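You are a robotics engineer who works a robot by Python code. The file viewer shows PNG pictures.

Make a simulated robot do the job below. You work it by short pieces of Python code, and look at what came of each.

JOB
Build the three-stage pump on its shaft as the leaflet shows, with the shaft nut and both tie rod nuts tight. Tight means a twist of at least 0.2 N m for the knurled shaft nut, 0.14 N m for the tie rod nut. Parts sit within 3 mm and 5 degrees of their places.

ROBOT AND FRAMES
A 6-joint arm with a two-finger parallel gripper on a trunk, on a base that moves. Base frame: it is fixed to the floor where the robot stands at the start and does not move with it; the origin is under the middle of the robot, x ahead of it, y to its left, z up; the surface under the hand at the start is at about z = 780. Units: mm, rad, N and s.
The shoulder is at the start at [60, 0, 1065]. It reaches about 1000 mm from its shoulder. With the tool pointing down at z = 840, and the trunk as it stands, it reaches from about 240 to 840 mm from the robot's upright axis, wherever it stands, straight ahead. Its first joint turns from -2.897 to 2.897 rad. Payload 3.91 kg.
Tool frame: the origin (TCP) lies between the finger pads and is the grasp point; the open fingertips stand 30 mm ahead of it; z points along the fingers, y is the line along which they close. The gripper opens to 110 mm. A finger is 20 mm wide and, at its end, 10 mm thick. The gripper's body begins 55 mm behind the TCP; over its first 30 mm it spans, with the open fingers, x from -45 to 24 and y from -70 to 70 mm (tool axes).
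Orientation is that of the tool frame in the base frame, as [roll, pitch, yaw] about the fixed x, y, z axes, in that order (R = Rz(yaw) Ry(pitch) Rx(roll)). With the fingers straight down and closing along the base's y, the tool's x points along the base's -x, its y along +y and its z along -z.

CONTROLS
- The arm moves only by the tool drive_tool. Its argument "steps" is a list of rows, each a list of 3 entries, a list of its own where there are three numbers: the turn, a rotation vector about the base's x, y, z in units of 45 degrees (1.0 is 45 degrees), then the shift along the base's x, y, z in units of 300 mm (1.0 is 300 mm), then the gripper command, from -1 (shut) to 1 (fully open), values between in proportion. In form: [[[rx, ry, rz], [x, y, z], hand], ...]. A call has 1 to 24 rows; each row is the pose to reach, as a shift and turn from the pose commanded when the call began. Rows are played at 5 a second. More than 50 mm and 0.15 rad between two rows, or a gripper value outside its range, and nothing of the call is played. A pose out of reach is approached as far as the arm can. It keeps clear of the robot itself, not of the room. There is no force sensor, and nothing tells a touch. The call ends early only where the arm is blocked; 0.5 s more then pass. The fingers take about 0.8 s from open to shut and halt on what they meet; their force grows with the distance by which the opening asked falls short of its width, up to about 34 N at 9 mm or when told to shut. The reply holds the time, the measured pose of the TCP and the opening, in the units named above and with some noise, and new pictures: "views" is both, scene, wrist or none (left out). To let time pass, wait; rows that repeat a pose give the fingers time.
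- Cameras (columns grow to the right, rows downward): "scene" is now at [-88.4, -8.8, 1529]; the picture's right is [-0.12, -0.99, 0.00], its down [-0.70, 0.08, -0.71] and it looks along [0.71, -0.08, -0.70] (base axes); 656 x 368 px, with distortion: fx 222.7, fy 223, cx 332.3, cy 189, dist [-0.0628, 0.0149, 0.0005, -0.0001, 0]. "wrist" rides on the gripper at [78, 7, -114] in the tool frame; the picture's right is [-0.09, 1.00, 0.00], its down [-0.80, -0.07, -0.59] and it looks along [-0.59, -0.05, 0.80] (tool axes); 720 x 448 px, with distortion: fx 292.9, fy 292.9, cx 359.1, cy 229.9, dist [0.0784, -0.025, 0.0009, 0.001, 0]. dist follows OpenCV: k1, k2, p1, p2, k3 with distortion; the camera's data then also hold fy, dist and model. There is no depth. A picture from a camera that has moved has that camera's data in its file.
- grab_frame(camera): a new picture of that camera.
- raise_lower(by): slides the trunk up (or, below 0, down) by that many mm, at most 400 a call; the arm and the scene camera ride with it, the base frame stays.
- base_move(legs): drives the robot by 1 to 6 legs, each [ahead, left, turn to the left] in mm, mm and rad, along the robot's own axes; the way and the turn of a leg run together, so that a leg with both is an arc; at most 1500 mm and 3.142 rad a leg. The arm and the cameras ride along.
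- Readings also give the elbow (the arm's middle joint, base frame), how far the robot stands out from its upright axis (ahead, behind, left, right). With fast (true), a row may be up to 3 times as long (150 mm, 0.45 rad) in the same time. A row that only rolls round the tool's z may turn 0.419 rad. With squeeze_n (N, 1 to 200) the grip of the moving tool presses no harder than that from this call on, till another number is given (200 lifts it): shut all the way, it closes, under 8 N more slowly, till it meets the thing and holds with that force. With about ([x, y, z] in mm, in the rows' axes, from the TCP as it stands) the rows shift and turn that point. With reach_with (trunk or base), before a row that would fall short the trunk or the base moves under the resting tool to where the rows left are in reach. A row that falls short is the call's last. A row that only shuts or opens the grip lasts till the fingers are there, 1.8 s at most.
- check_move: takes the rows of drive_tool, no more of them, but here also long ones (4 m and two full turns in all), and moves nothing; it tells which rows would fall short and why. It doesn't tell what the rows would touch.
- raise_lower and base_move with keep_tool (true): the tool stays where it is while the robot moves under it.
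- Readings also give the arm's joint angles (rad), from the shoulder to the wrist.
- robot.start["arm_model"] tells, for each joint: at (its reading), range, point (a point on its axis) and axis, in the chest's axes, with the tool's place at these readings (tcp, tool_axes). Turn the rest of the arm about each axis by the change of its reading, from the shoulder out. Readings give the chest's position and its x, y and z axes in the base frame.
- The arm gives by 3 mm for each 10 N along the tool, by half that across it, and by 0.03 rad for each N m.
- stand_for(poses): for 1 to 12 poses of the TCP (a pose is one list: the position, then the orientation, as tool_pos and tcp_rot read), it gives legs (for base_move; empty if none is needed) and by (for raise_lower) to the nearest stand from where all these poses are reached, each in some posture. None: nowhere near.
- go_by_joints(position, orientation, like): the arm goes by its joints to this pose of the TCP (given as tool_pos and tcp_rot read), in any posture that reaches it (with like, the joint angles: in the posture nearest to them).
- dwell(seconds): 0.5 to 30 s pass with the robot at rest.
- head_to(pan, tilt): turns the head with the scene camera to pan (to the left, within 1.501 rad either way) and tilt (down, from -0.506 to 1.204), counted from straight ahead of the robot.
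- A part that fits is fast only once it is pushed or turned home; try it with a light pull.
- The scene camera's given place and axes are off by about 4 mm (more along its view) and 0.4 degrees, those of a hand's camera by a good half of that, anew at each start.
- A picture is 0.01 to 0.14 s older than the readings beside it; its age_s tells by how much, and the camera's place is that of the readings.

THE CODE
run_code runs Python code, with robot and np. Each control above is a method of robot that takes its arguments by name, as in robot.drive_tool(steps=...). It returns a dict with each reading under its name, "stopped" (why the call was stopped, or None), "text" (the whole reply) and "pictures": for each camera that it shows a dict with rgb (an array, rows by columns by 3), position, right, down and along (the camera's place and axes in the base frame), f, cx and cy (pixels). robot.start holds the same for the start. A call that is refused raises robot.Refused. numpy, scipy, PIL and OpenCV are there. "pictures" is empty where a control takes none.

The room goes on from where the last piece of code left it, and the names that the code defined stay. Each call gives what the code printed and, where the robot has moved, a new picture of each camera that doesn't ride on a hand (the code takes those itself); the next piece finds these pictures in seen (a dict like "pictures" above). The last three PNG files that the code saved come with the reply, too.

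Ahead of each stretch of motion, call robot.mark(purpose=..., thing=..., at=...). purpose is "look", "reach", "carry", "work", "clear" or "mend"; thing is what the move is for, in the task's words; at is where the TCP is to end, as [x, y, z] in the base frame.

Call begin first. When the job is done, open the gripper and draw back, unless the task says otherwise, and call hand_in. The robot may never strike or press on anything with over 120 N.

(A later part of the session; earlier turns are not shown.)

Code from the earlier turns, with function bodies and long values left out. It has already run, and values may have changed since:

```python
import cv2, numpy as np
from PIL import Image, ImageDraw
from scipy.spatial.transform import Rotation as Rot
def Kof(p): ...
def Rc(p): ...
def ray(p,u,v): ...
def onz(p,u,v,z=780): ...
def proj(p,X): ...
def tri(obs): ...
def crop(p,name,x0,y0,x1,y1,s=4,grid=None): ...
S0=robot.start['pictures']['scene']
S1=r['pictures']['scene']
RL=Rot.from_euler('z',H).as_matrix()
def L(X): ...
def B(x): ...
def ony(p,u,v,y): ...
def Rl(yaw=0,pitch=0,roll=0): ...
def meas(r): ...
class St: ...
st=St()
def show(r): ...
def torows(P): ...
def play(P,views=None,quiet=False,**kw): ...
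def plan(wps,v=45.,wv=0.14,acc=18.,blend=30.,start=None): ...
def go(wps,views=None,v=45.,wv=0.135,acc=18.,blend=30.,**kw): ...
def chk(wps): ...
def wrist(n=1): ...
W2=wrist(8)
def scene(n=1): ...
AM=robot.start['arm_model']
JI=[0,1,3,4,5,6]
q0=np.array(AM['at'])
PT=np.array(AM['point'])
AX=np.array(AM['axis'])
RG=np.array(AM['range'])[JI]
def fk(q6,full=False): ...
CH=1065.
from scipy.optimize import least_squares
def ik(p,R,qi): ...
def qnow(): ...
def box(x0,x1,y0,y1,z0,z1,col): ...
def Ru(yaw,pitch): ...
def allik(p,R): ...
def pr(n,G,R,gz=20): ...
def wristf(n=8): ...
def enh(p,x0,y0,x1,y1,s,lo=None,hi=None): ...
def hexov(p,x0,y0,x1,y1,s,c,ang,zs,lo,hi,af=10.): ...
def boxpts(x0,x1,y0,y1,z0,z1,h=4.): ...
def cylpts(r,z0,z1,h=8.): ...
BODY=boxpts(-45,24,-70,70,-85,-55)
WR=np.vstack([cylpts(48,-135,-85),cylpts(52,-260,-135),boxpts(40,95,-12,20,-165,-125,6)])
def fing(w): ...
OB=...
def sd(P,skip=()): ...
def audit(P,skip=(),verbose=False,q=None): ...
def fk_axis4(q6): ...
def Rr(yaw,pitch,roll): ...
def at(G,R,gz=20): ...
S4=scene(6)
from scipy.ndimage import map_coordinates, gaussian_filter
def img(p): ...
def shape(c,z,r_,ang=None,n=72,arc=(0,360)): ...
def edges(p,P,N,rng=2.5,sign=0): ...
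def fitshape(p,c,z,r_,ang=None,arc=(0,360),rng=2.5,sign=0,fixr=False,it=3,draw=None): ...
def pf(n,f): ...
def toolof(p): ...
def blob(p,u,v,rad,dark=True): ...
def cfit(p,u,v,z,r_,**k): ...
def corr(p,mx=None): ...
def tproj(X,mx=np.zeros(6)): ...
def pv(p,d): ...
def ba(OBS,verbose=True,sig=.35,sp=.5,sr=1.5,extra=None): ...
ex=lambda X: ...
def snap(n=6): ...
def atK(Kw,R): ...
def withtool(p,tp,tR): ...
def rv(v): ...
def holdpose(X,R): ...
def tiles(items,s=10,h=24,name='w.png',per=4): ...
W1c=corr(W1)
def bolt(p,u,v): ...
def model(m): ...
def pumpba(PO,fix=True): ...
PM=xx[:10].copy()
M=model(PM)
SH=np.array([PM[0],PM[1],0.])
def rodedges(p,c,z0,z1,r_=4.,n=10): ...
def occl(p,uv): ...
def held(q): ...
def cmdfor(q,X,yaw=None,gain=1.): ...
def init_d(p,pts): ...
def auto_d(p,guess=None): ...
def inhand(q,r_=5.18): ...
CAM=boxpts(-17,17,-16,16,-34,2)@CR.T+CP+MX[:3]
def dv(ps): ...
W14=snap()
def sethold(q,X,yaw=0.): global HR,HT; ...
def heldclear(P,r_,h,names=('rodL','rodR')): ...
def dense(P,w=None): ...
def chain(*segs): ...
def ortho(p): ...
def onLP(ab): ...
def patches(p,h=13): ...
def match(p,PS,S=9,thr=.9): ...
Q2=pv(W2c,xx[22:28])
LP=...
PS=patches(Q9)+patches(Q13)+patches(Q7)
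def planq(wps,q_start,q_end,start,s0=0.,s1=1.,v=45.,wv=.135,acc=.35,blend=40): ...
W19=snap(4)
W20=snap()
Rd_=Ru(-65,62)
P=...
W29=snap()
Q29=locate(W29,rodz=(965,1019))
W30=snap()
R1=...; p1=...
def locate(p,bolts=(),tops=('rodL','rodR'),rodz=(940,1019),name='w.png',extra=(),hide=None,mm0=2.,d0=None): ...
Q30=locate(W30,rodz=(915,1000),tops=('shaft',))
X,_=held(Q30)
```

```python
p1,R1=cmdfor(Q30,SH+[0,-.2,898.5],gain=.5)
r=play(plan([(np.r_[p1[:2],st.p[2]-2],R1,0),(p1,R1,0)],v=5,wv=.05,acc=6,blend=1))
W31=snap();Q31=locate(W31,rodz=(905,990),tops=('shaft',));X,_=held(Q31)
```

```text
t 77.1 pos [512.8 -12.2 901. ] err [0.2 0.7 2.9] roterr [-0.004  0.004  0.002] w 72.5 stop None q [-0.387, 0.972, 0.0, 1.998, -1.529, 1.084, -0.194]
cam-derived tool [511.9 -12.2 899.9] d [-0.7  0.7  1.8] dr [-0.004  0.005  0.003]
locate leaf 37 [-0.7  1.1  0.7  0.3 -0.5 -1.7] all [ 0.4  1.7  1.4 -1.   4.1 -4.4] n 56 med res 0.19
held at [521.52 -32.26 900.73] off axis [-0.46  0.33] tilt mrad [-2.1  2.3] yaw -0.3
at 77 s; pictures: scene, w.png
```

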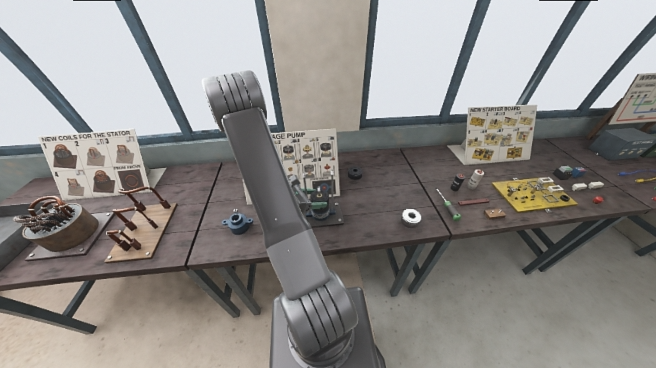

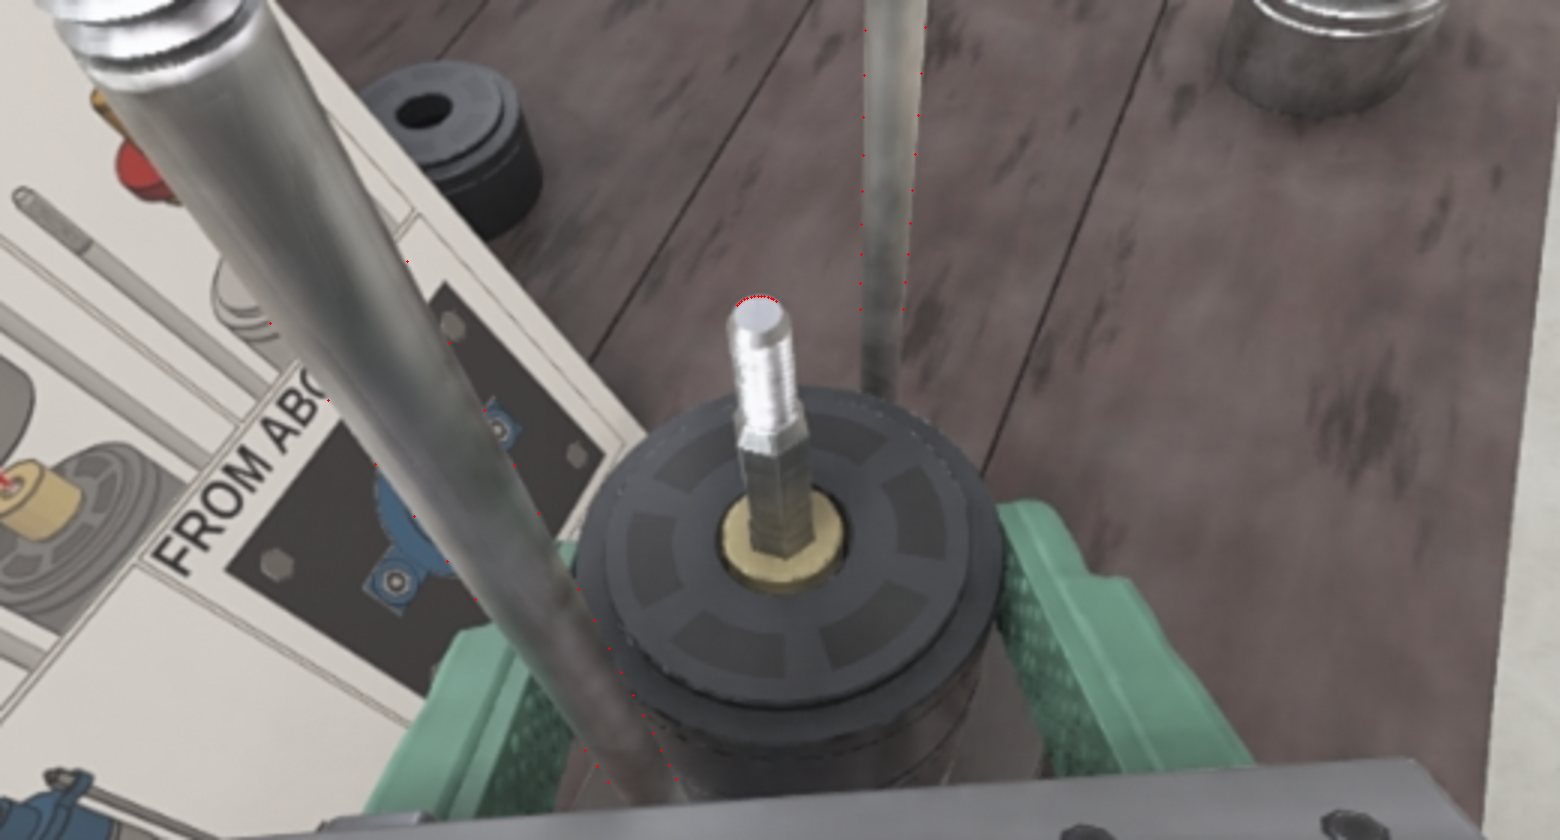

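```python
OB['stack']=(*SH[:2],37,903);OB.pop('imp',None)
def tableview(p,z=780,res=2.):
    xs=np.arange(1000,330,-res);ys=np.arange(520,-560,-res);Y,X=np.meshgrid(ys,xs);Pw=np.stack([X,Y,0*X+z],-1).reshape(-1,3)
    Xc=(B(Pw)-p['position'])@Rc(p);zz=np.maximum(Xc[:,2],1e-3);x=Xc[:,0]/zz;y=Xc[:,1]/zz;r2=x*x+y*y;k1,k2,p1,p2,_=p['dist']
    k=1+k1*r2+k2*r2*r2;u=p['f']*x*k+p['cx'];v=p['fy']*y*k+p['cy'];h,w=p['rgb'].shape[:2]
    ok=(Xc[:,2]>10)&(r2<2.5)&(u>0)&(u<w-1)&(v>0)&(v<h-1)
    G=cv2.remap(p['rgb'],u.reshape(X.shape).astype(np.float32),v.reshape(X.shape).astype(np.float32),cv2.INTER_LINEAR);G[~ok.reshape(X.shape)]=0;return G
S0c=S0
Vs=[S0,W2,W14,W20,W29,S4]
Image.fromarray(np.vstack([np.hstack([tableview(p) for p in Vs[i:i+3]]) for i in(0,3)])).save('w.png')
crop(W14,'w1.png',300,0,720,200,4,20)
```

```text
at 77 s; pictures: w.png, w1.png
```

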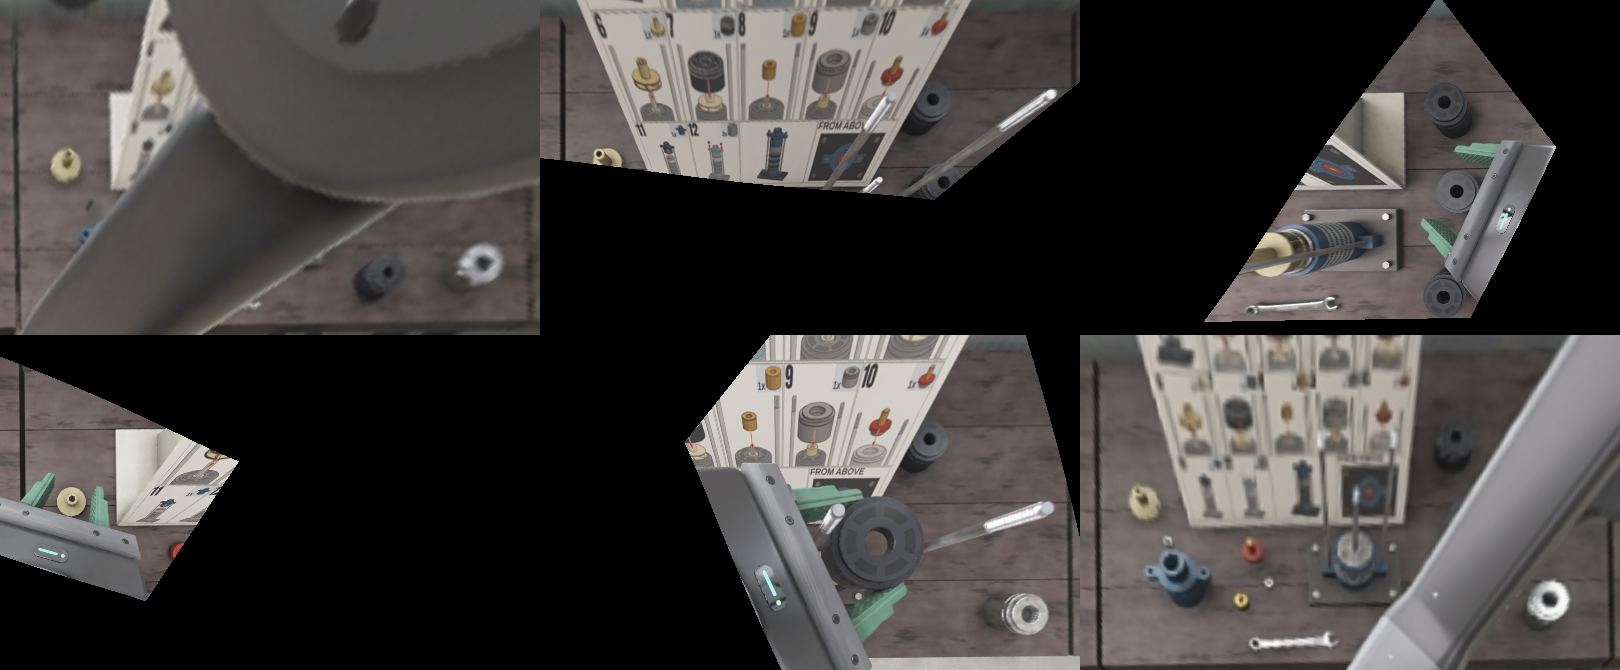

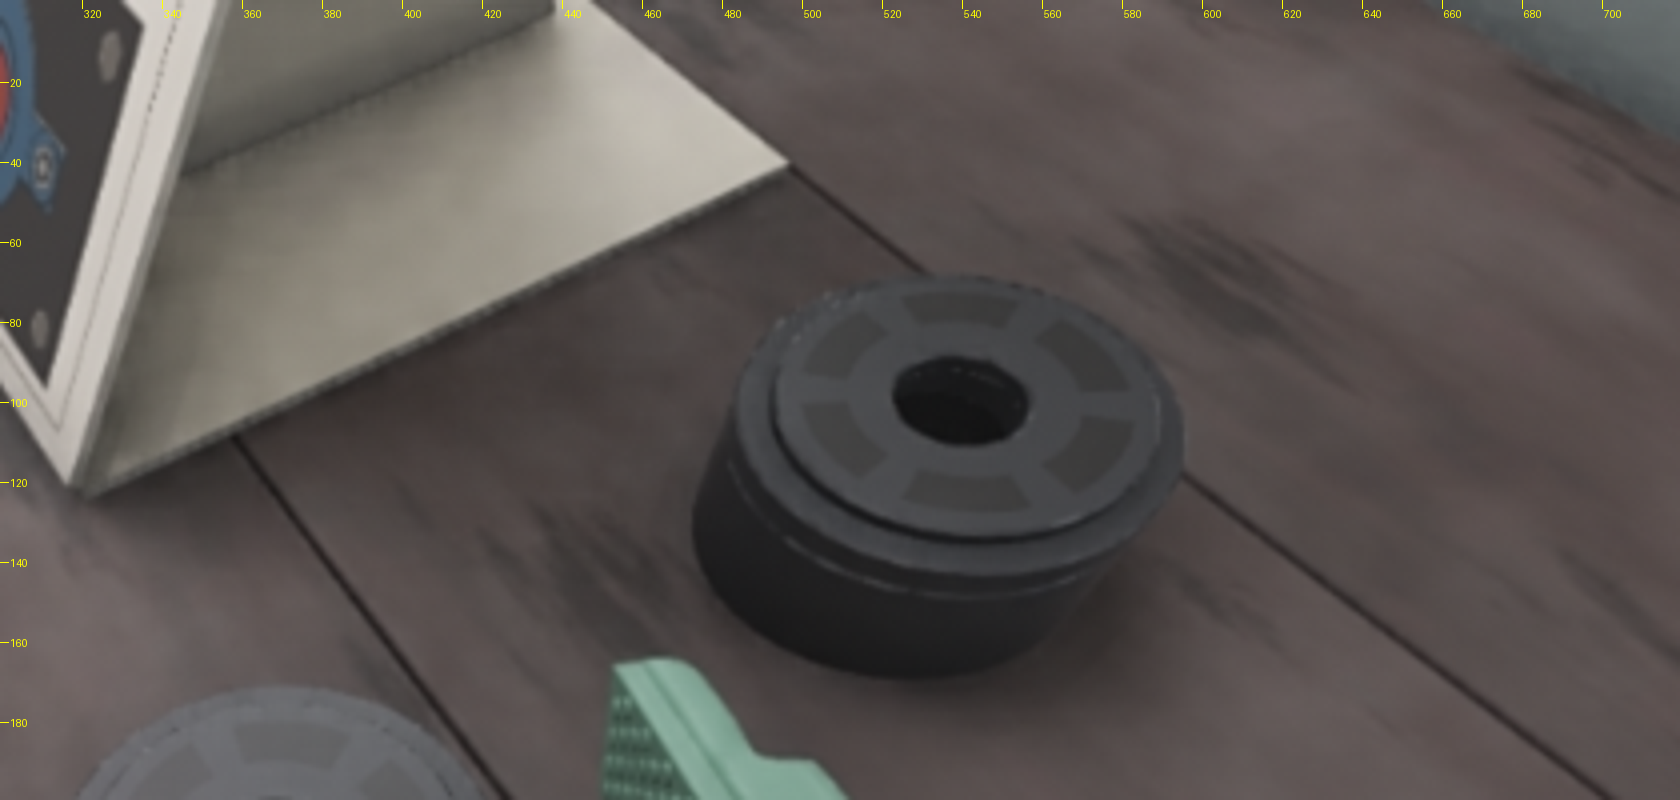

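```python
nL=np.cross(LP['ea'],LP['eb'])
def onleaf(p,u,v):
    o,d=ray(p,u,v);o=L(o);d=d@RL;return o+d*((LP['o']-o)@nL)/(d@nL)
print(onleaf(S4,235,135.5),onleaf(S4,334.5,127.5),onleaf(Q2,235,264),onleaf(Q2,380,255))
Rk=Ru(-35,38);look=np.array([765,40,1105.])
p1=st.p+[0,0,2.5];P=[(p1,st.R,73),(p1,st.R,90)]
P+=plan([(p1-dv(-65)*78+[0,0,14],st.R,90)],start=P[-1],acc=30)
P2=plan([((475,85,1075),Ru(-55,52),100),((600,70,1115),Ru(-45,45),110),(look,Rk,110)],start=P[-1])
audit(dense(P+P2),skip=('stack',),verbose=False);print(robot.check_move(steps=torows(P+P2))['text'])
```

```text
[ 770.189  300.116 1042.705] [ 774.719 -121.514 1046.429] [ 771.634  -77.813 1041.568] [ 772.16   117.539 1044.334]
rows 54 q end [ -15.   46.   64.  -38.   50. -110.] maxstep [2. 2. 3. 2. 1. 3.] lim margin [126.  62.  37.  76.  50.  62.] min|q5| 49.0
{'body-rodL': 9.6, 'fing-rodL': 11.4, 'cam-rodL': 22.7, 'wrist-rodL': 26.6, 'fing-shaft': 30.5, 'fing-base': 34.9}
every row is in reach
at 77 s; pictures: scene
```

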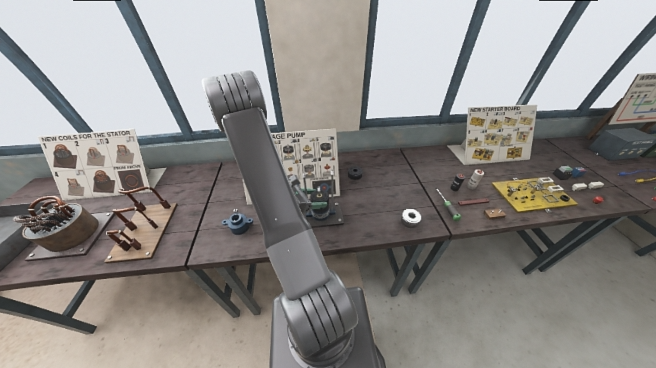

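```python
Rk=Ru(-22,38);look=np.array([762,50,1108.])
robot.mark(purpose='clear',thing='second diffuser',at=B(P[-1][0]).tolist())
r=play(P)
robot.mark(purpose='look',thing='third impeller',at=B(look).tolist())
P2=plan([((475,85,1075),Ru(-52,52),100),((600,75,1118),Ru(-38,45),110),(look,Rk,110)]);audit(dense(P2))
r=play(P2)
W32=snap();crop(W32,'w.png',0,0,720,300,2,20)
```

```text
t 79.1 pos [479.2  58.5 915.3] err [-0.5  0.7  0.7] roterr [-0.004  0.005  0.001] w 89.6 stop None q [-0.621, 0.935, 0.0, 1.99, -1.281, 1.136, -0.236]
rows 39 q end [ -15.   43.   68.  -33.   42. -123.] maxstep [2. 2. 3. 3. 2. 4.] lim margin [126.  65.  36.  91.  50.  49.] min|q5| 41.0
{'fing-rodL': 30.3, 'fing-leaflet': 41.0, 'fing-stack': 46.4, 'fing-base': 76.5, 'fing-shaft': 76.6, 'body-rodL': 88.1}
t 82.1 pos [ 762.8   49.2 1107.5] err [ 0.8 -0.8 -0.5] roterr [-0.     0.003  0.002] w 109.6 stop None q [-0.253, 0.752, 0.0, 1.187, -0.583, 0.73, -2.159]
cam-derived tool [ 760.7   50.6 1109. ] d [-1.3  0.6  1. ] dr [-0.001  0.004  0.006]
at 82 s; pictures: scene, w.png
```

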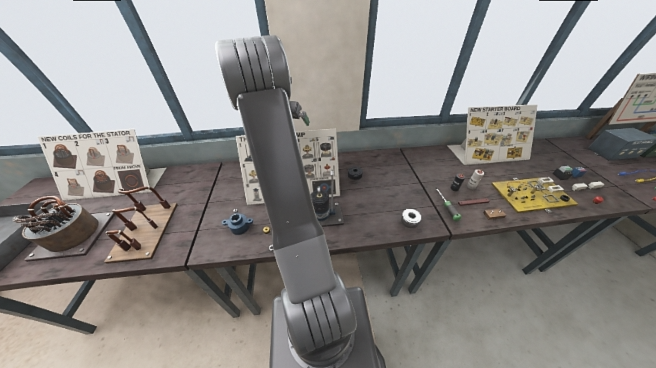

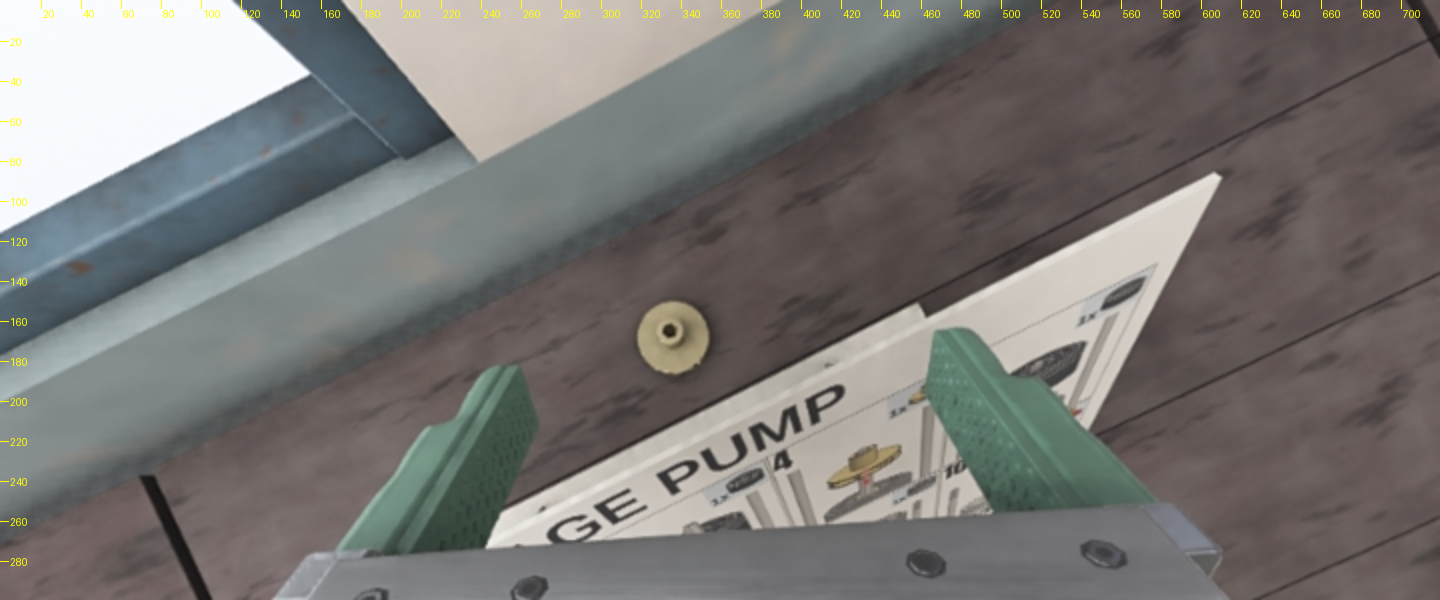

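```python
Q32=locate(W32,rodz=None,tops=(),name=None,bolts=('bLF',)) if False else W32
u,v=blob(W32,334,164.5,5);I3=L(onz(W32,u,v,808));print(I3)
f=min([fitshape(W32,I3,808,5.25,ang=a,rng=1.5,sign=1) for a in(0,20,40)],key=lambda f:f['rms']);pf('hex',f)
pf('disc',fitshape(W32,I3,788.3,27.7))
for n,(u,v,z) in dict(tableback=(75,237,779),tableback2=(400,71,779),footcorner=(458.5,151,782),g1=(413.5,180.5,782),g2=(271,253,782),topR=(609,86,1046),sill=(238.5,80,900)).items(): print(n,L(onz(W32,u,v,z)))
for z in(850,880,900,920,950): print(z,L(onz(W32,238.5,80,z)),L(onz(W32,225,68,z)))
print('gusset R',L(onz(W14,438,3,783)),L(onz(W14,345,43,783)),' L',L(onz(W20,502,18,783)),L(onz(W20,541,83,783)))
crop(W32,'w.png',240,120,480,280,7,20)
crop(S4,'s.png',320,0,480,200,6,20)
```

```text
[874.998  55.334 808.   ]
hex {'c': array([875.12,  55.29]), 'r': np.float64(4.99), 'ang': np.float64(20.4), 'uv': array([334.33, 164.92]), 'rms': 0.1}
disc {'c': array([874.73,  55.41]), 'r': np.float64(28.16), 'ang': np.float64(0.0), 'uv': array([336.04, 168.26]), 'rms': 0.18}
tableback [961.229 479.467 779.   ]
tableback2 [ 969.05  -101.991  779.   ]
footcorner [ 814.259 -126.97   782.   ]
g1 [804.061 -45.635 782.   ]
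g2 [800.208 208.267 782.   ]
topR [ 773.052 -126.227 1046.   ]
sill [990.689 112.82  900.   ]
850 [1025.181  121.907  850.   ] [1047.804  131.292  850.   ]
880 [1004.485  116.455  880.   ] [1025.397  125.13   880.   ]
900 [990.689 112.82  900.   ] [1010.46   121.022  900.   ]
920 [976.892 109.185 920.   ] [995.522 116.914 920.   ]
950 [956.196 103.733 950.   ] [973.116 110.753 950.   ]
gusset R [800.726 -47.865 783.   ] [690.697 -47.668 783.   ]  L [800.324 208.959 783.   ] [730.499 207.992 783.   ]
at 82 s; pictures: w.png, s.png
```

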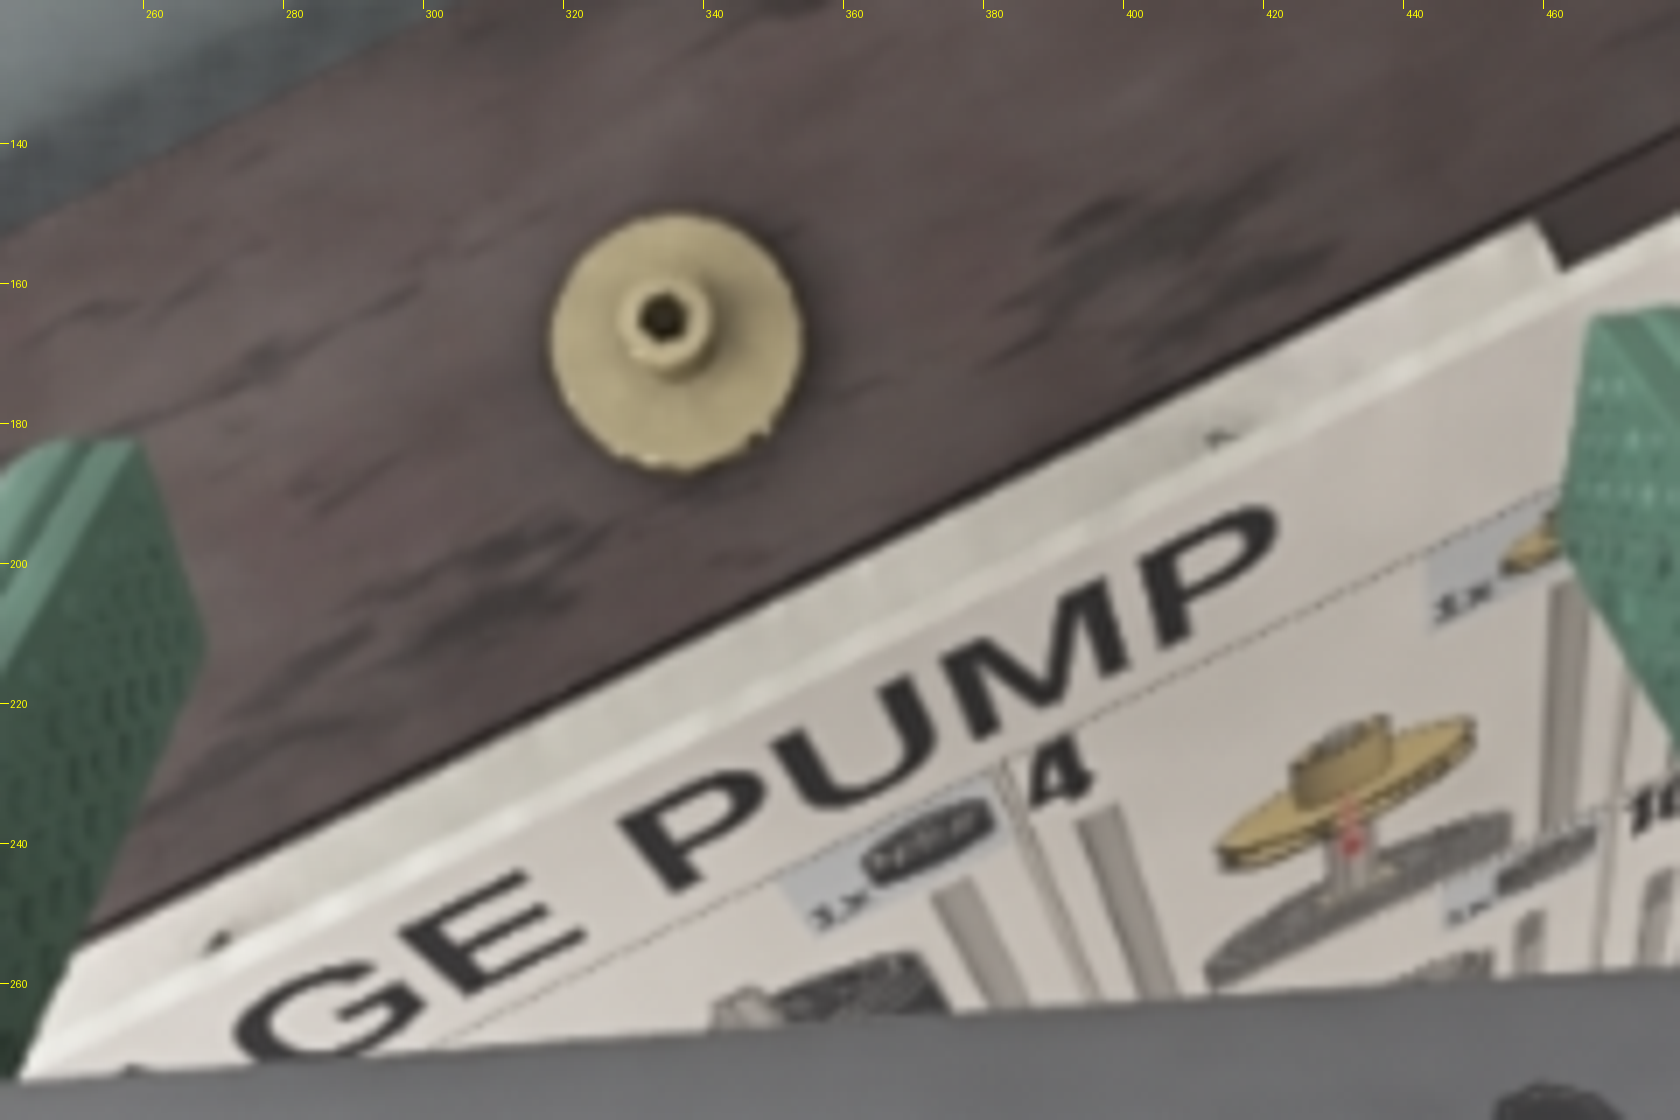

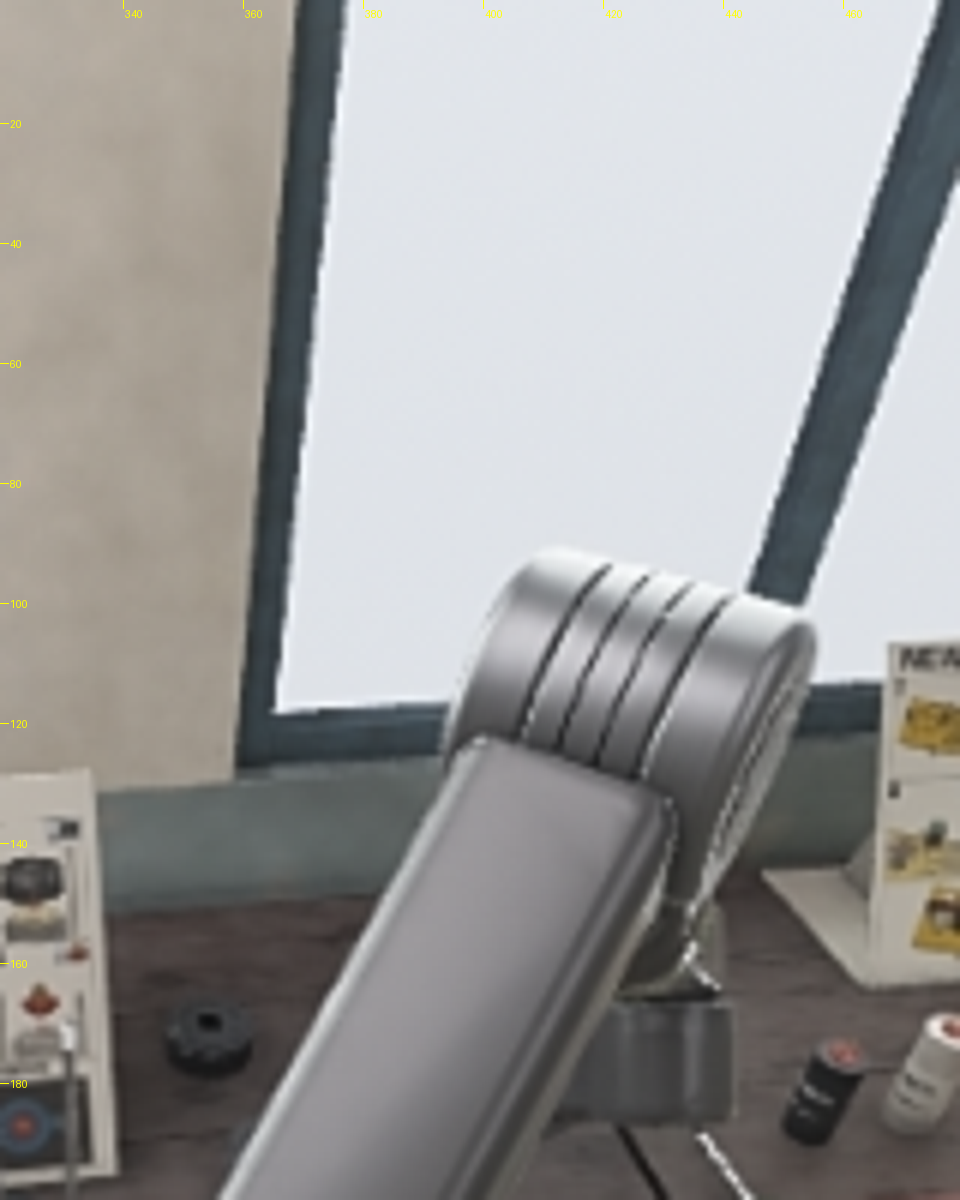

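```python
S5=scene(4)
for z in(760,800,830,860):
    print(z,'front-right corner',L(onz(S4,361,288,z)),'front-left',L(onz(S4,272,295,z)),' W1:',L(onz(W1c,215,42,z)),L(onz(W1c,25,62,z)))
crop(S4,'s.png',240,80,470,368,4,20)
crop(W1c,'w.png',0,0,360,120,4,20)
crop(S5,'s2.png',180,20,400,368,3,20)
```

```text
760 front-right corner [ 199.537 -143.419  760.   ] front-left [210.111 158.174 760.   ]  W1: [165.086  74.243 760.   ] [ 170.74  -222.873  760.   ]
800 front-right corner [ 184.716 -136.611  800.   ] front-left [194.74  149.296 800.   ]  W1: [163.271  90.57  800.   ] [ 168.504 -184.403  800.   ]
830 front-right corner [ 173.599 -131.506  830.   ] front-left [183.211 142.637 830.   ]  W1: [161.909 102.814 830.   ] [ 166.826 -155.551  830.   ]
860 front-right corner [ 162.483 -126.401  860.   ] front-left [171.682 135.978 860.   ]  W1: [160.548 115.059 860.   ] [ 165.149 -126.699  860.   ]
at 82 s; pictures: s.png, w.png, s2.png
```

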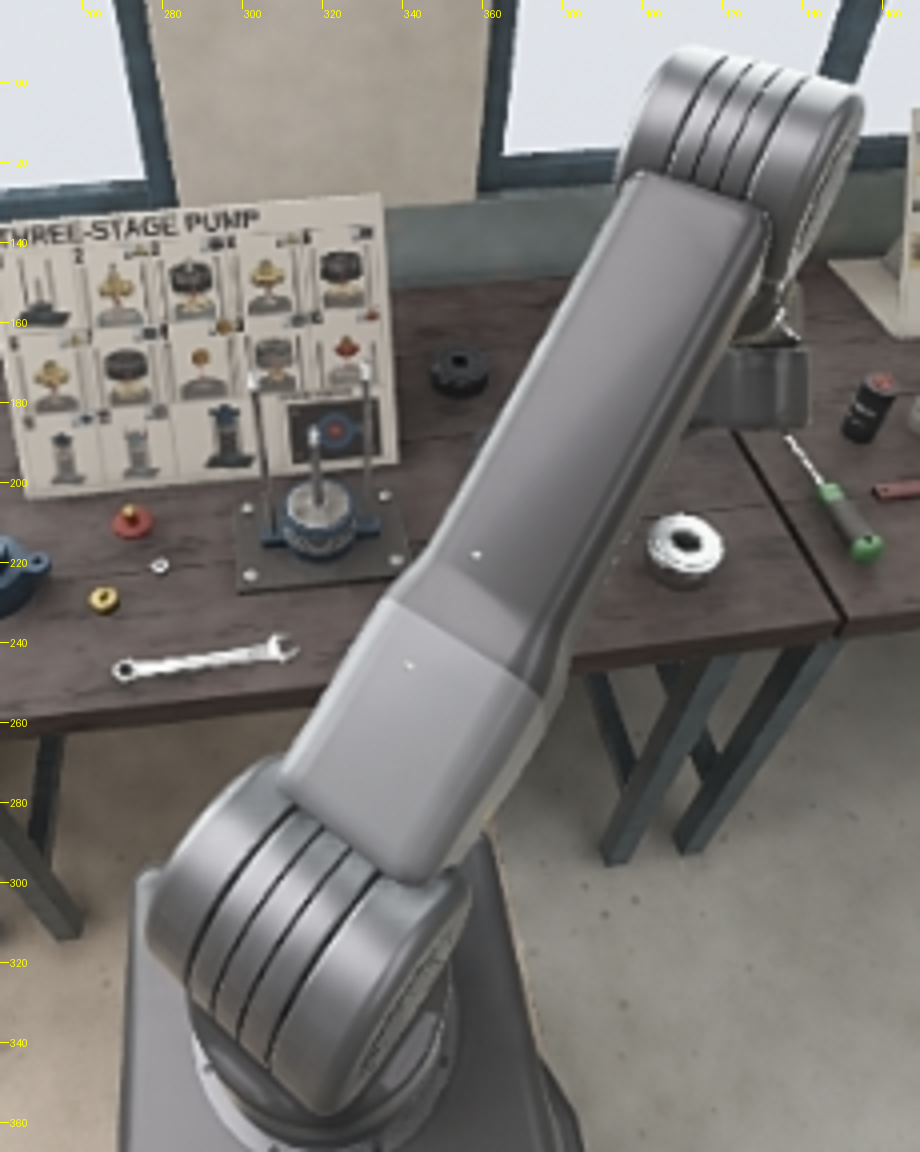

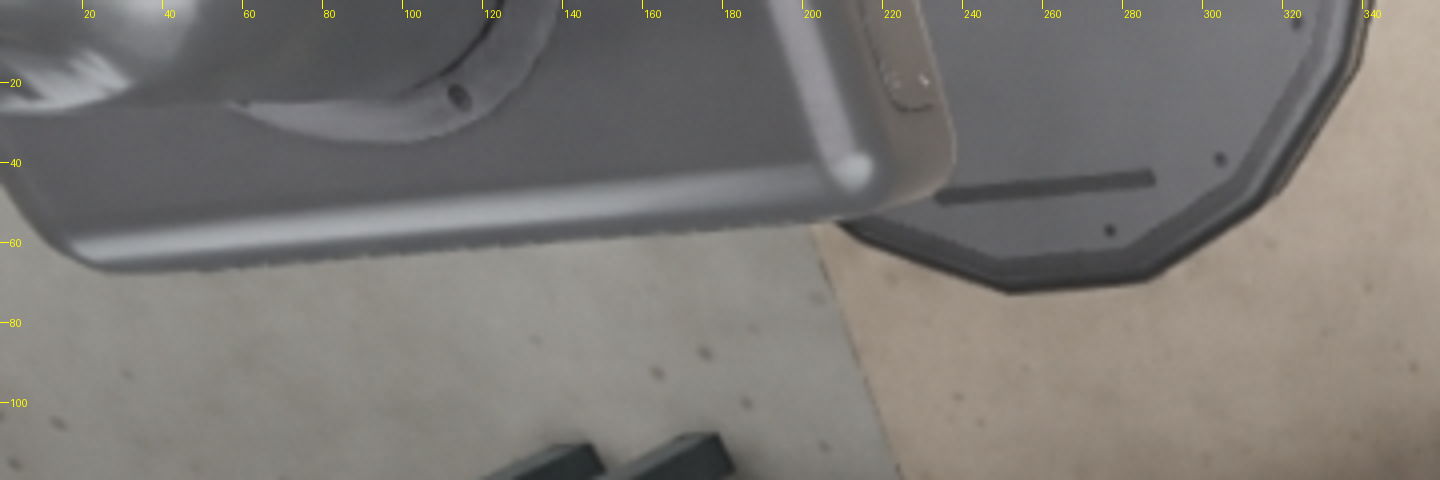

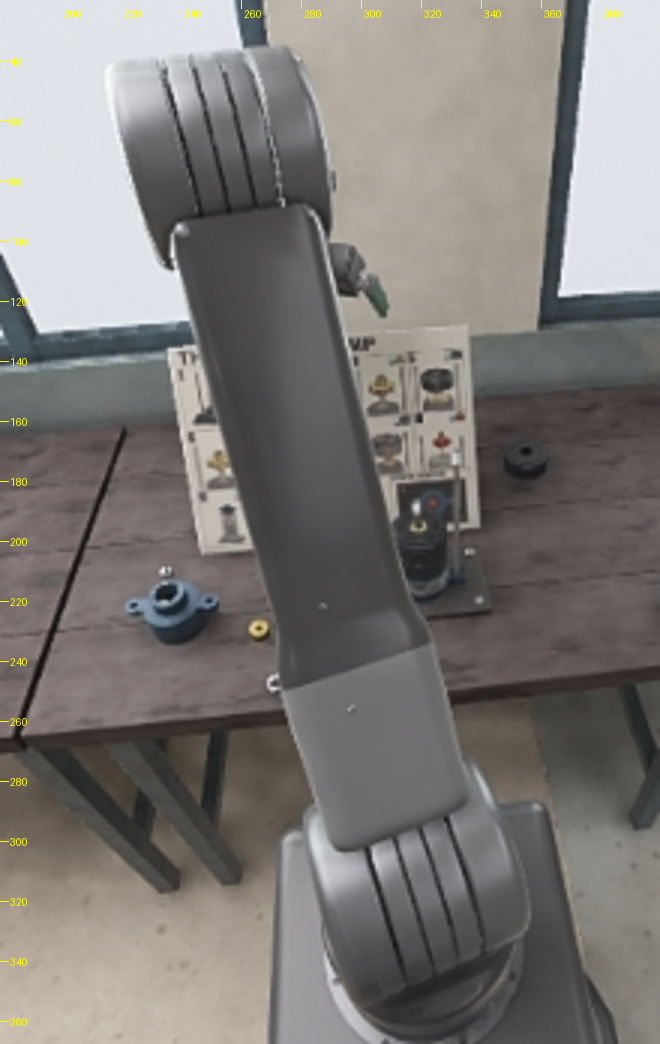

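```python
BOFF=np.zeros(3);BH=0.
def fk(q6,full=False):
    q=np.zeros(7);q[JI]=q6
    R=np.eye(3);t=np.zeros(3);pts=[]
    for j in JI:
        pts.append(R@PT[j]+t)
        Rj=Rot.from_rotvec(AX[j]/np.linalg.norm(AX[j])*(q[j]-q0[j])).as_matrix()
        t=t+R@(PT[j]-Rj@PT[j]);R=R@Rj
    off=np.array([0,0,CH])+BOFF;Rh=Rot.from_euler('z',BH).as_matrix()
    p=Rh@(R@np.array(AM['tcp'])+t)+off;Rt=Rh@R@np.array(AM['tool_axes']).T
    return (p,Rt,np.array(pts)@Rh.T+off) if full else (p,Rt)
def sd(P,skip=()):
    out={}
    for n,(x,y,r_,zt) in OB.items():
        if n in skip: continue
        dr=np.hypot(P[:,0]-x,P[:,1]-y)-r_;dz=P[:,2]-zt
        out[n]=(np.hypot(np.maximum(dr,0),np.maximum(dz,0))+np.minimum(np.maximum(dr,dz),0)).min()
    out['table']=np.hypot(P[:,2]-780,np.maximum(340-P[:,0],0)).min()
    out['wall']=(985-P[:,0]).min()
    Q=P-LP['o'];s=Q@LP['eb'];nn=Q@nL;a=Q@LP['ea']
    out['leaflet']=np.sqrt(np.maximum(np.abs(s-153)-153,0)**2+np.maximum(np.abs(a-213)-215,0)**2+np.maximum(np.abs(nn-2)-3,0)**2).min()
    e=np.array([803-745.,0,782-1000.]);e/=np.linalg.norm(e);ng=np.array([-e[2],0,e[0]])
    dg=np.maximum(np.maximum((P-[803,0,782])@ng,-nn),0)
    out['gusset']=min(np.hypot(dg,np.maximum(np.abs(P[:,1]-y)-3,0)).min() for y in(-46,208))
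    return out
def armpts(q):
    _,_,J=fk(q,True);q4a=Rot.from_euler('z',BH).as_matrix()@fk_axis4(q);end=J[3]+q4a*((J[4]-J[3])@q4a)
    return [('fore',np.linspace(J[3],end,12),52),('w5',np.linspace(end,J[4],4),56),('elb',np.linspace(J[2],J[3],5),68),('upper',np.linspace(J[1],J[2],12),68)]
def clear(p,R,w,q,skip=(),coarse=1):
    out={}
    for nm,X,rad in [('fing',fing(w)[::coarse]@R.T+p,0),('body',BODY[::coarse]@R.T+p,0),('cam',CAM[::coarse]@R.T+p,0),('wrist',WR[::coarse]@R.T+p,0)]+armpts(q):
        for k,v in sd(X,skip).items(): out[nm+'-'+k]=v-rad
    return out
def audit(P,skip=(),verbose=False,q=None,n=6):
    q=qnow() if q is None else q;worst={};Q=[]
    for p,R,w in P:
        q,e=ik(p,R,q);Q.append(q)
        if e>1e-3: print('IK fail',p)
        for k,v in clear(p,R,w,q,skip).items(): worst[k]=min(worst.get(k,1e9),v)
    Q=np.array(Q)
    print('rows',len(P),'q end',np.degrees(Q[-1]).round(0),'maxstep',np.degrees(np.abs(np.diff(Q,axis=0)).max(0)).round(0) if len(Q)>1 else '','lim margin',np.degrees(np.minimum(Q-RG[:,0],RG[:,1]-Q).min(0)).round(0),'min|q5|',np.degrees(np.abs(Q[:,4]).min()).round(0))
    print({k:round(float(v),1) for k,v in sorted(worst.items(),key=lambda x:x[1])[:n]})
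    if verbose: print(np.degrees(Q).round(0))
    return Q[-1]
I3=np.array([875.,55.3,808]);res=[]
for bx,by in[(0,0),(70,0),(130,0),(130,-150),(130,-300),(130,-450)]:
  BOFF=np.array([bx,by,0.])
  for CH in(1065.,1120.):
    for ps in(88,100,112):
      for ph in(50,60,70):
        R_=Ru(ps,ph);p_=atK((875,55.3,792.5),R_);az=-np.arctan2(-120-by,815-bx)
        for q4,q5,q6 in((1,1.4,1.2),(-2,-1.4,-2)):
            q,e=ik(p_,R_,[az,1.3,.6,q4,q5,q6])
            if e>1e-4 or not((q>RG[:,0]+.05)&(q<RG[:,1]-.05)).all(): continue
            c=clear(p_,R_,30,q,coarse=5);c={k:v for k,v in c.items() if not k.startswith('fing') and k not in('body-table','body-gusset')};k=min(c,key=c.get)
            res.append((round(c[k]),k,bx,by,CH,ps,ph,np.degrees(q).round(0).tolist()))
BOFF=np.zeros(3);CH=1065.
for x in sorted(res,reverse=True)[:25]: print(x)
print(len(res),sorted({(x[2],x[3]) for x in res}))
```

```text
(28, 'fore-dC', 130, -450, 1120.0, 88, 60, [-23.0, 99.0, 23.0, -106.0, -55.0, -110.0])
(28, 'fore-dC', 130, -450, 1065.0, 88, 60, [-23.0, 92.0, 29.0, -107.0, -55.0, -110.0])
(25, 'fore-leaflet', 130, -450, 1065.0, 88, 50, [-23.0, 91.0, 26.0, -122.0, -54.0, -97.0])
(24, 'fore-leaflet', 130, -450, 1120.0, 88, 50, [-23.0, 98.0, 20.0, -121.0, -54.0, -98.0])
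(16, 'wrist-wall', 130, -300, 1120.0, 100, 60, [-10.0, 98.0, 26.0, -115.0, -74.0, -120.0])
(16, 'wrist-wall', 130, -300, 1065.0, 100, 60, [-10.0, 91.0, 32.0, -116.0, -74.0, -119.0])
(11, 'fore-leaflet', 130, -450, 1120.0, 88, 70, [-24.0, 98.0, 11.0, 77.0, 60.0, 79.0])
(11, 'fore-leaflet', 130, -450, 1065.0, 88, 70, [-24.0, 91.0, 17.0, 77.0, 60.0, 80.0])
(4, 'fore-leaflet', 130, -300, 1065.0, 88, 60, [-12.0, 85.0, 48.0, -105.0, -61.0, -125.0])
(3, 'fore-leaflet', 130, -300, 1120.0, 88, 60, [-12.0, 91.0, 44.0, -104.0, -60.0, -127.0])
(2, 'fore-leaflet', 130, -300, 1065.0, 100, 50, [-12.0, 88.0, 33.0, -125.0, -70.0, -114.0])
(1, 'fore-leaflet', 130, -300, 1120.0, 100, 50, [-12.0, 94.0, 29.0, -125.0, -69.0, -115.0])
(-4, 'w5-dC', 130, -300, 1120.0, 88, 70, [-11.0, 95.0, 42.0, -95.0, -67.0, -133.0])
(-4, 'w5-dC', 130, -300, 1065.0, 88, 70, [-11.0, 88.0, 47.0, -96.0, -67.0, -132.0])
(-6, 'w5-table', 130, -300, 1120.0, 100, 70, [-10.0, 103.0, 21.0, -107.0, -79.0, -122.0])
(-6, 'w5-table', 130, -300, 1065.0, 100, 70, [-10.0, 95.0, 29.0, -107.0, -79.0, -123.0])
(-7, 'w5-table', 130, -450, 1065.0, 88, 70, [-23.0, 95.0, 30.0, -94.0, -59.0, -120.0])
(-8, 'w5-table', 130, -450, 1120.0, 88, 70, [-23.0, 103.0, 21.0, -94.0, -59.0, -119.0])
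(-8, 'fore-leaflet', 130, -300, 1065.0, 88, 50, [-13.0, 82.0, 47.0, -117.0, -56.0, -116.0])
(-9, 'fore-leaflet', 130, -150, 1120.0, 100, 70, [3.0, 100.0, 28.0, -113.0, -87.0, -130.0])
(-9, 'fore-leaflet', 130, -150, 1065.0, 100, 70, [3.0, 93.0, 35.0, -113.0, -87.0, -129.0])
(-10, 'fore-leaflet', 130, -300, 1120.0, 88, 50, [-13.0, 88.0, 44.0, -115.0, -55.0, -118.0])
(-11, 'fore-leaflet', 130, -300, 1120.0, 100, 70, [-13.0, 99.0, 11.0, 72.0, 81.0, 73.0])
(-11, 'fore-leaflet', 130, -300, 1065.0, 100, 70, [-13.0, 92.0, 17.0, 72.0, 81.0, 73.0])
(-11, 'fore-leaflet', 130, -300, 1065.0, 88, 70, [-13.0, 85.0, 32.0, 78.0, 68.0, 67.0])
110 [(70, 0), (130, -450), (130, -300), (130, -150), (130, 0)]
at 82 s; pictures: none, as the robot has not moved
```

```python
print('feet',[L(onz(W1c,u,v,0)).round(0) for u,v in[(146,111),(136,113),(180,109),(171,110),(391,88),(425,85)]],[L(onz(S4,u,v,0)).round(0) for u,v in[(391,295),(396,295),(410,292),(414,292)]])
print('base outline',[L(onz(W19,u,v,z)).round(0) for u,v in[(288,89),(325,90),(359,77),(393,35)] for z in(250,)])
res=[]
for bx,by in[(125,-250),(125,-300),(110,-350),(90,-400),(70,-450),(60,-520)]:
  BOFF=np.array([bx,by,0.])
  for CH in(1000.,1065.):
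    for ps in(72,80,88,96):
      for ph in(55,62,68):
        R_=Ru(ps,ph);p_=atK((875,55.3,792.5),R_);az=-np.arctan2(-120-by,815-bx)
        for q4,q5,q6 in((1,1.4,1.2),(-2,-1.4,-2)):
            q,e=ik(p_,R_,[az,1.3,.6,q4,q5,q6])
            if e>1e-4 or not((q>RG[:,0]+.05)&(q<RG[:,1]-.05)).all(): continue
            c=clear(p_,R_,30,q,coarse=5);c={k:v for k,v in c.items() if not k.startswith('fing') and k not in('body-table',)};k=sorted(c,key=c.get)[:2]
            res.append((round(c[k[0]]),k[0],round(c[k[1]]),k[1],bx,by,CH,ps,ph,np.degrees(q).round(0).tolist()))
BOFF=np.zeros(3);CH=1065.
for x in sorted(res,reverse=True)[:22]: print(x)
```

```text
feet [array([ 411., -606.,    0.]), array([ 416., -650.,    0.]), array([ 413., -467.,   -0.]), array([ 414., -504.,    0.]), array([400., 402.,   0.]), array([402., 536.,   0.])] [array([ 410., -462.,    0.]), array([ 406., -496.,    0.]), array([ 412., -596.,    0.]), array([ 409., -623.,    0.])]
base outline [array([290., -46., 250.]), array([289.,  49., 250.]), array([256., 138., 250.]), array([163., 221., 250.])]
(20, 'fore-leaflet', 20, 'body-gusset', 110, -350, 1065.0, 96, 55, [-14.0, 93.0, 24.0, -120.0, -69.0, -108.0])
(20, 'body-gusset', 21, 'fore-leaflet', 110, -350, 1000.0, 96, 55, [-14.0, 86.0, 28.0, -120.0, -70.0, -106.0])
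(17, 'fore-leaflet', 17, 'body-gusset', 125, -300, 1000.0, 96, 62, [-10.0, 83.0, 40.0, -112.0, -72.0, -119.0])
(17, 'body-gusset', 22, 'w5-table', 110, -350, 1065.0, 96, 62, [-14.0, 95.0, 23.0, -112.0, -71.0, -113.0])
(17, 'body-gusset', 22, 'w5-table', 110, -350, 1000.0, 96, 62, [-14.0, 88.0, 29.0, -113.0, -71.0, -111.0])
(16, 'fore-leaflet', 17, 'body-gusset', 125, -300, 1065.0, 96, 62, [-10.0, 90.0, 36.0, -111.0, -71.0, -121.0])
(9, 'fore-leaflet', 20, 'body-gusset', 125, -300, 1000.0, 96, 55, [-11.0, 81.0, 40.0, -119.0, -69.0, -114.0])
(9, 'body-gusset', 26, 'fore-leaflet', 90, -400, 1000.0, 88, 55, [-18.0, 89.0, 23.0, -119.0, -62.0, -97.0])
(9, 'body-gusset', 25, 'fore-leaflet', 90, -400, 1065.0, 88, 55, [-18.0, 96.0, 17.0, -118.0, -61.0, -99.0])
(9, 'body-gusset', 13, 'fore-leaflet', 110, -350, 1000.0, 88, 55, [-15.0, 82.0, 39.0, -115.0, -60.0, -109.0])
(9, 'body-gusset', 11, 'fore-leaflet', 110, -350, 1065.0, 88, 55, [-15.0, 88.0, 36.0, -113.0, -58.0, -112.0])
(7, 'fore-leaflet', 20, 'body-gusset', 125, -300, 1065.0, 96, 55, [-11.0, 88.0, 37.0, -118.0, -67.0, -117.0])
(7, 'fore-leaflet', 17, 'body-gusset', 125, -250, 1000.0, 96, 62, [-6.0, 82.0, 43.0, -113.0, -74.0, -122.0])
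(5, 'w5-table', 9, 'fore-table', 125, -250, 1065.0, 96, 68, [-6.0, 91.0, 38.0, -108.0, -76.0, -127.0])
(5, 'fore-leaflet', 17, 'body-gusset', 125, -250, 1065.0, 96, 62, [-6.0, 89.0, 39.0, -113.0, -73.0, -125.0])
(5, 'body-gusset', 20, 'fore-leaflet', 110, -350, 1000.0, 88, 62, [-15.0, 83.0, 41.0, -106.0, -62.0, -116.0])
(5, 'body-gusset', 18, 'fore-leaflet', 110, -350, 1065.0, 88, 62, [-15.0, 90.0, 37.0, -105.0, -61.0, -119.0])
(5, 'body-gusset', 17, 'fore-dC', 90, -400, 1065.0, 88, 62, [-18.0, 97.0, 19.0, -109.0, -62.0, -106.0])
(5, 'body-gusset', 16, 'fore-dC', 90, -400, 1000.0, 88, 62, [-18.0, 90.0, 25.0, -110.0, -62.0, -105.0])
(5, 'body-gusset', 11, 'fore-leaflet', 70, -450, 1000.0, 72, 55, [-23.0, 87.0, 26.0, -117.0, -44.0, -88.0])
(5, 'body-gusset', 9, 'fore-leaflet', 70, -450, 1065.0, 72, 55, [-23.0, 94.0, 21.0, -115.0, -42.0, -91.0])
(5, 'body-gusset', 8, 'fore-leaflet', 125, -300, 1000.0, 88, 62, [-11.0, 79.0, 50.0, -105.0, -63.0, -122.0])
at 82 s; pictures: none, as the robot has not moved
```

```python
qS=np.array([-1.267,0.059,1.679,0.0,1.403,1.267]);_,_,J=fk(qS,True);q4a=fk_axis4(qS);end=J[3]+q4a*((J[4]-J[3])@q4a);print(J,end)
im=crop(S1,'s.png',0,60,300,260,6);d=ImageDraw.Draw(im)
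def sph(c,r_,col):
    v=c-L(S1['position']);D=np.linalg.norm(v);v/=D;a=np.cross(v,[0,0,1]);a/=np.linalg.norm(a);b=np.cross(v,a);t=np.linspace(0,2*np.pi,40)
    P=c-v*r_**2/D+r_*np.sqrt(1-(r_/D)**2)*(np.outer(np.cos(t),a)+np.outer(np.sin(t),b));uv=(proj(S1,B(P))+[-3,2]-[0,60]+.5)*6;d.line([tuple(x) for x in uv],fill=col)
for s in(0,.35,.7,1): sph(J[3]+(end-J[3])*s,40,(255,0,0))
sph(J[4],45,(0,255,0));sph(J[5],40,(255,255,0))
im.save('s.png')
crop(W19,'w.png',0,0,720,200,2,50)
```

```text
[[  60.2     -0.5    885.1  ]
 [  60.2     -0.6   1065.1  ]
 [  53.021  -24.325 1497.304]
 [  84.442   76.106 1428.859]
 [ 218.772  287.011 1388.285]
 [ 218.784  287.15  1318.285]] [ 156.619  306.482 1388.249]
at 82 s; pictures: s.png, w.png
```

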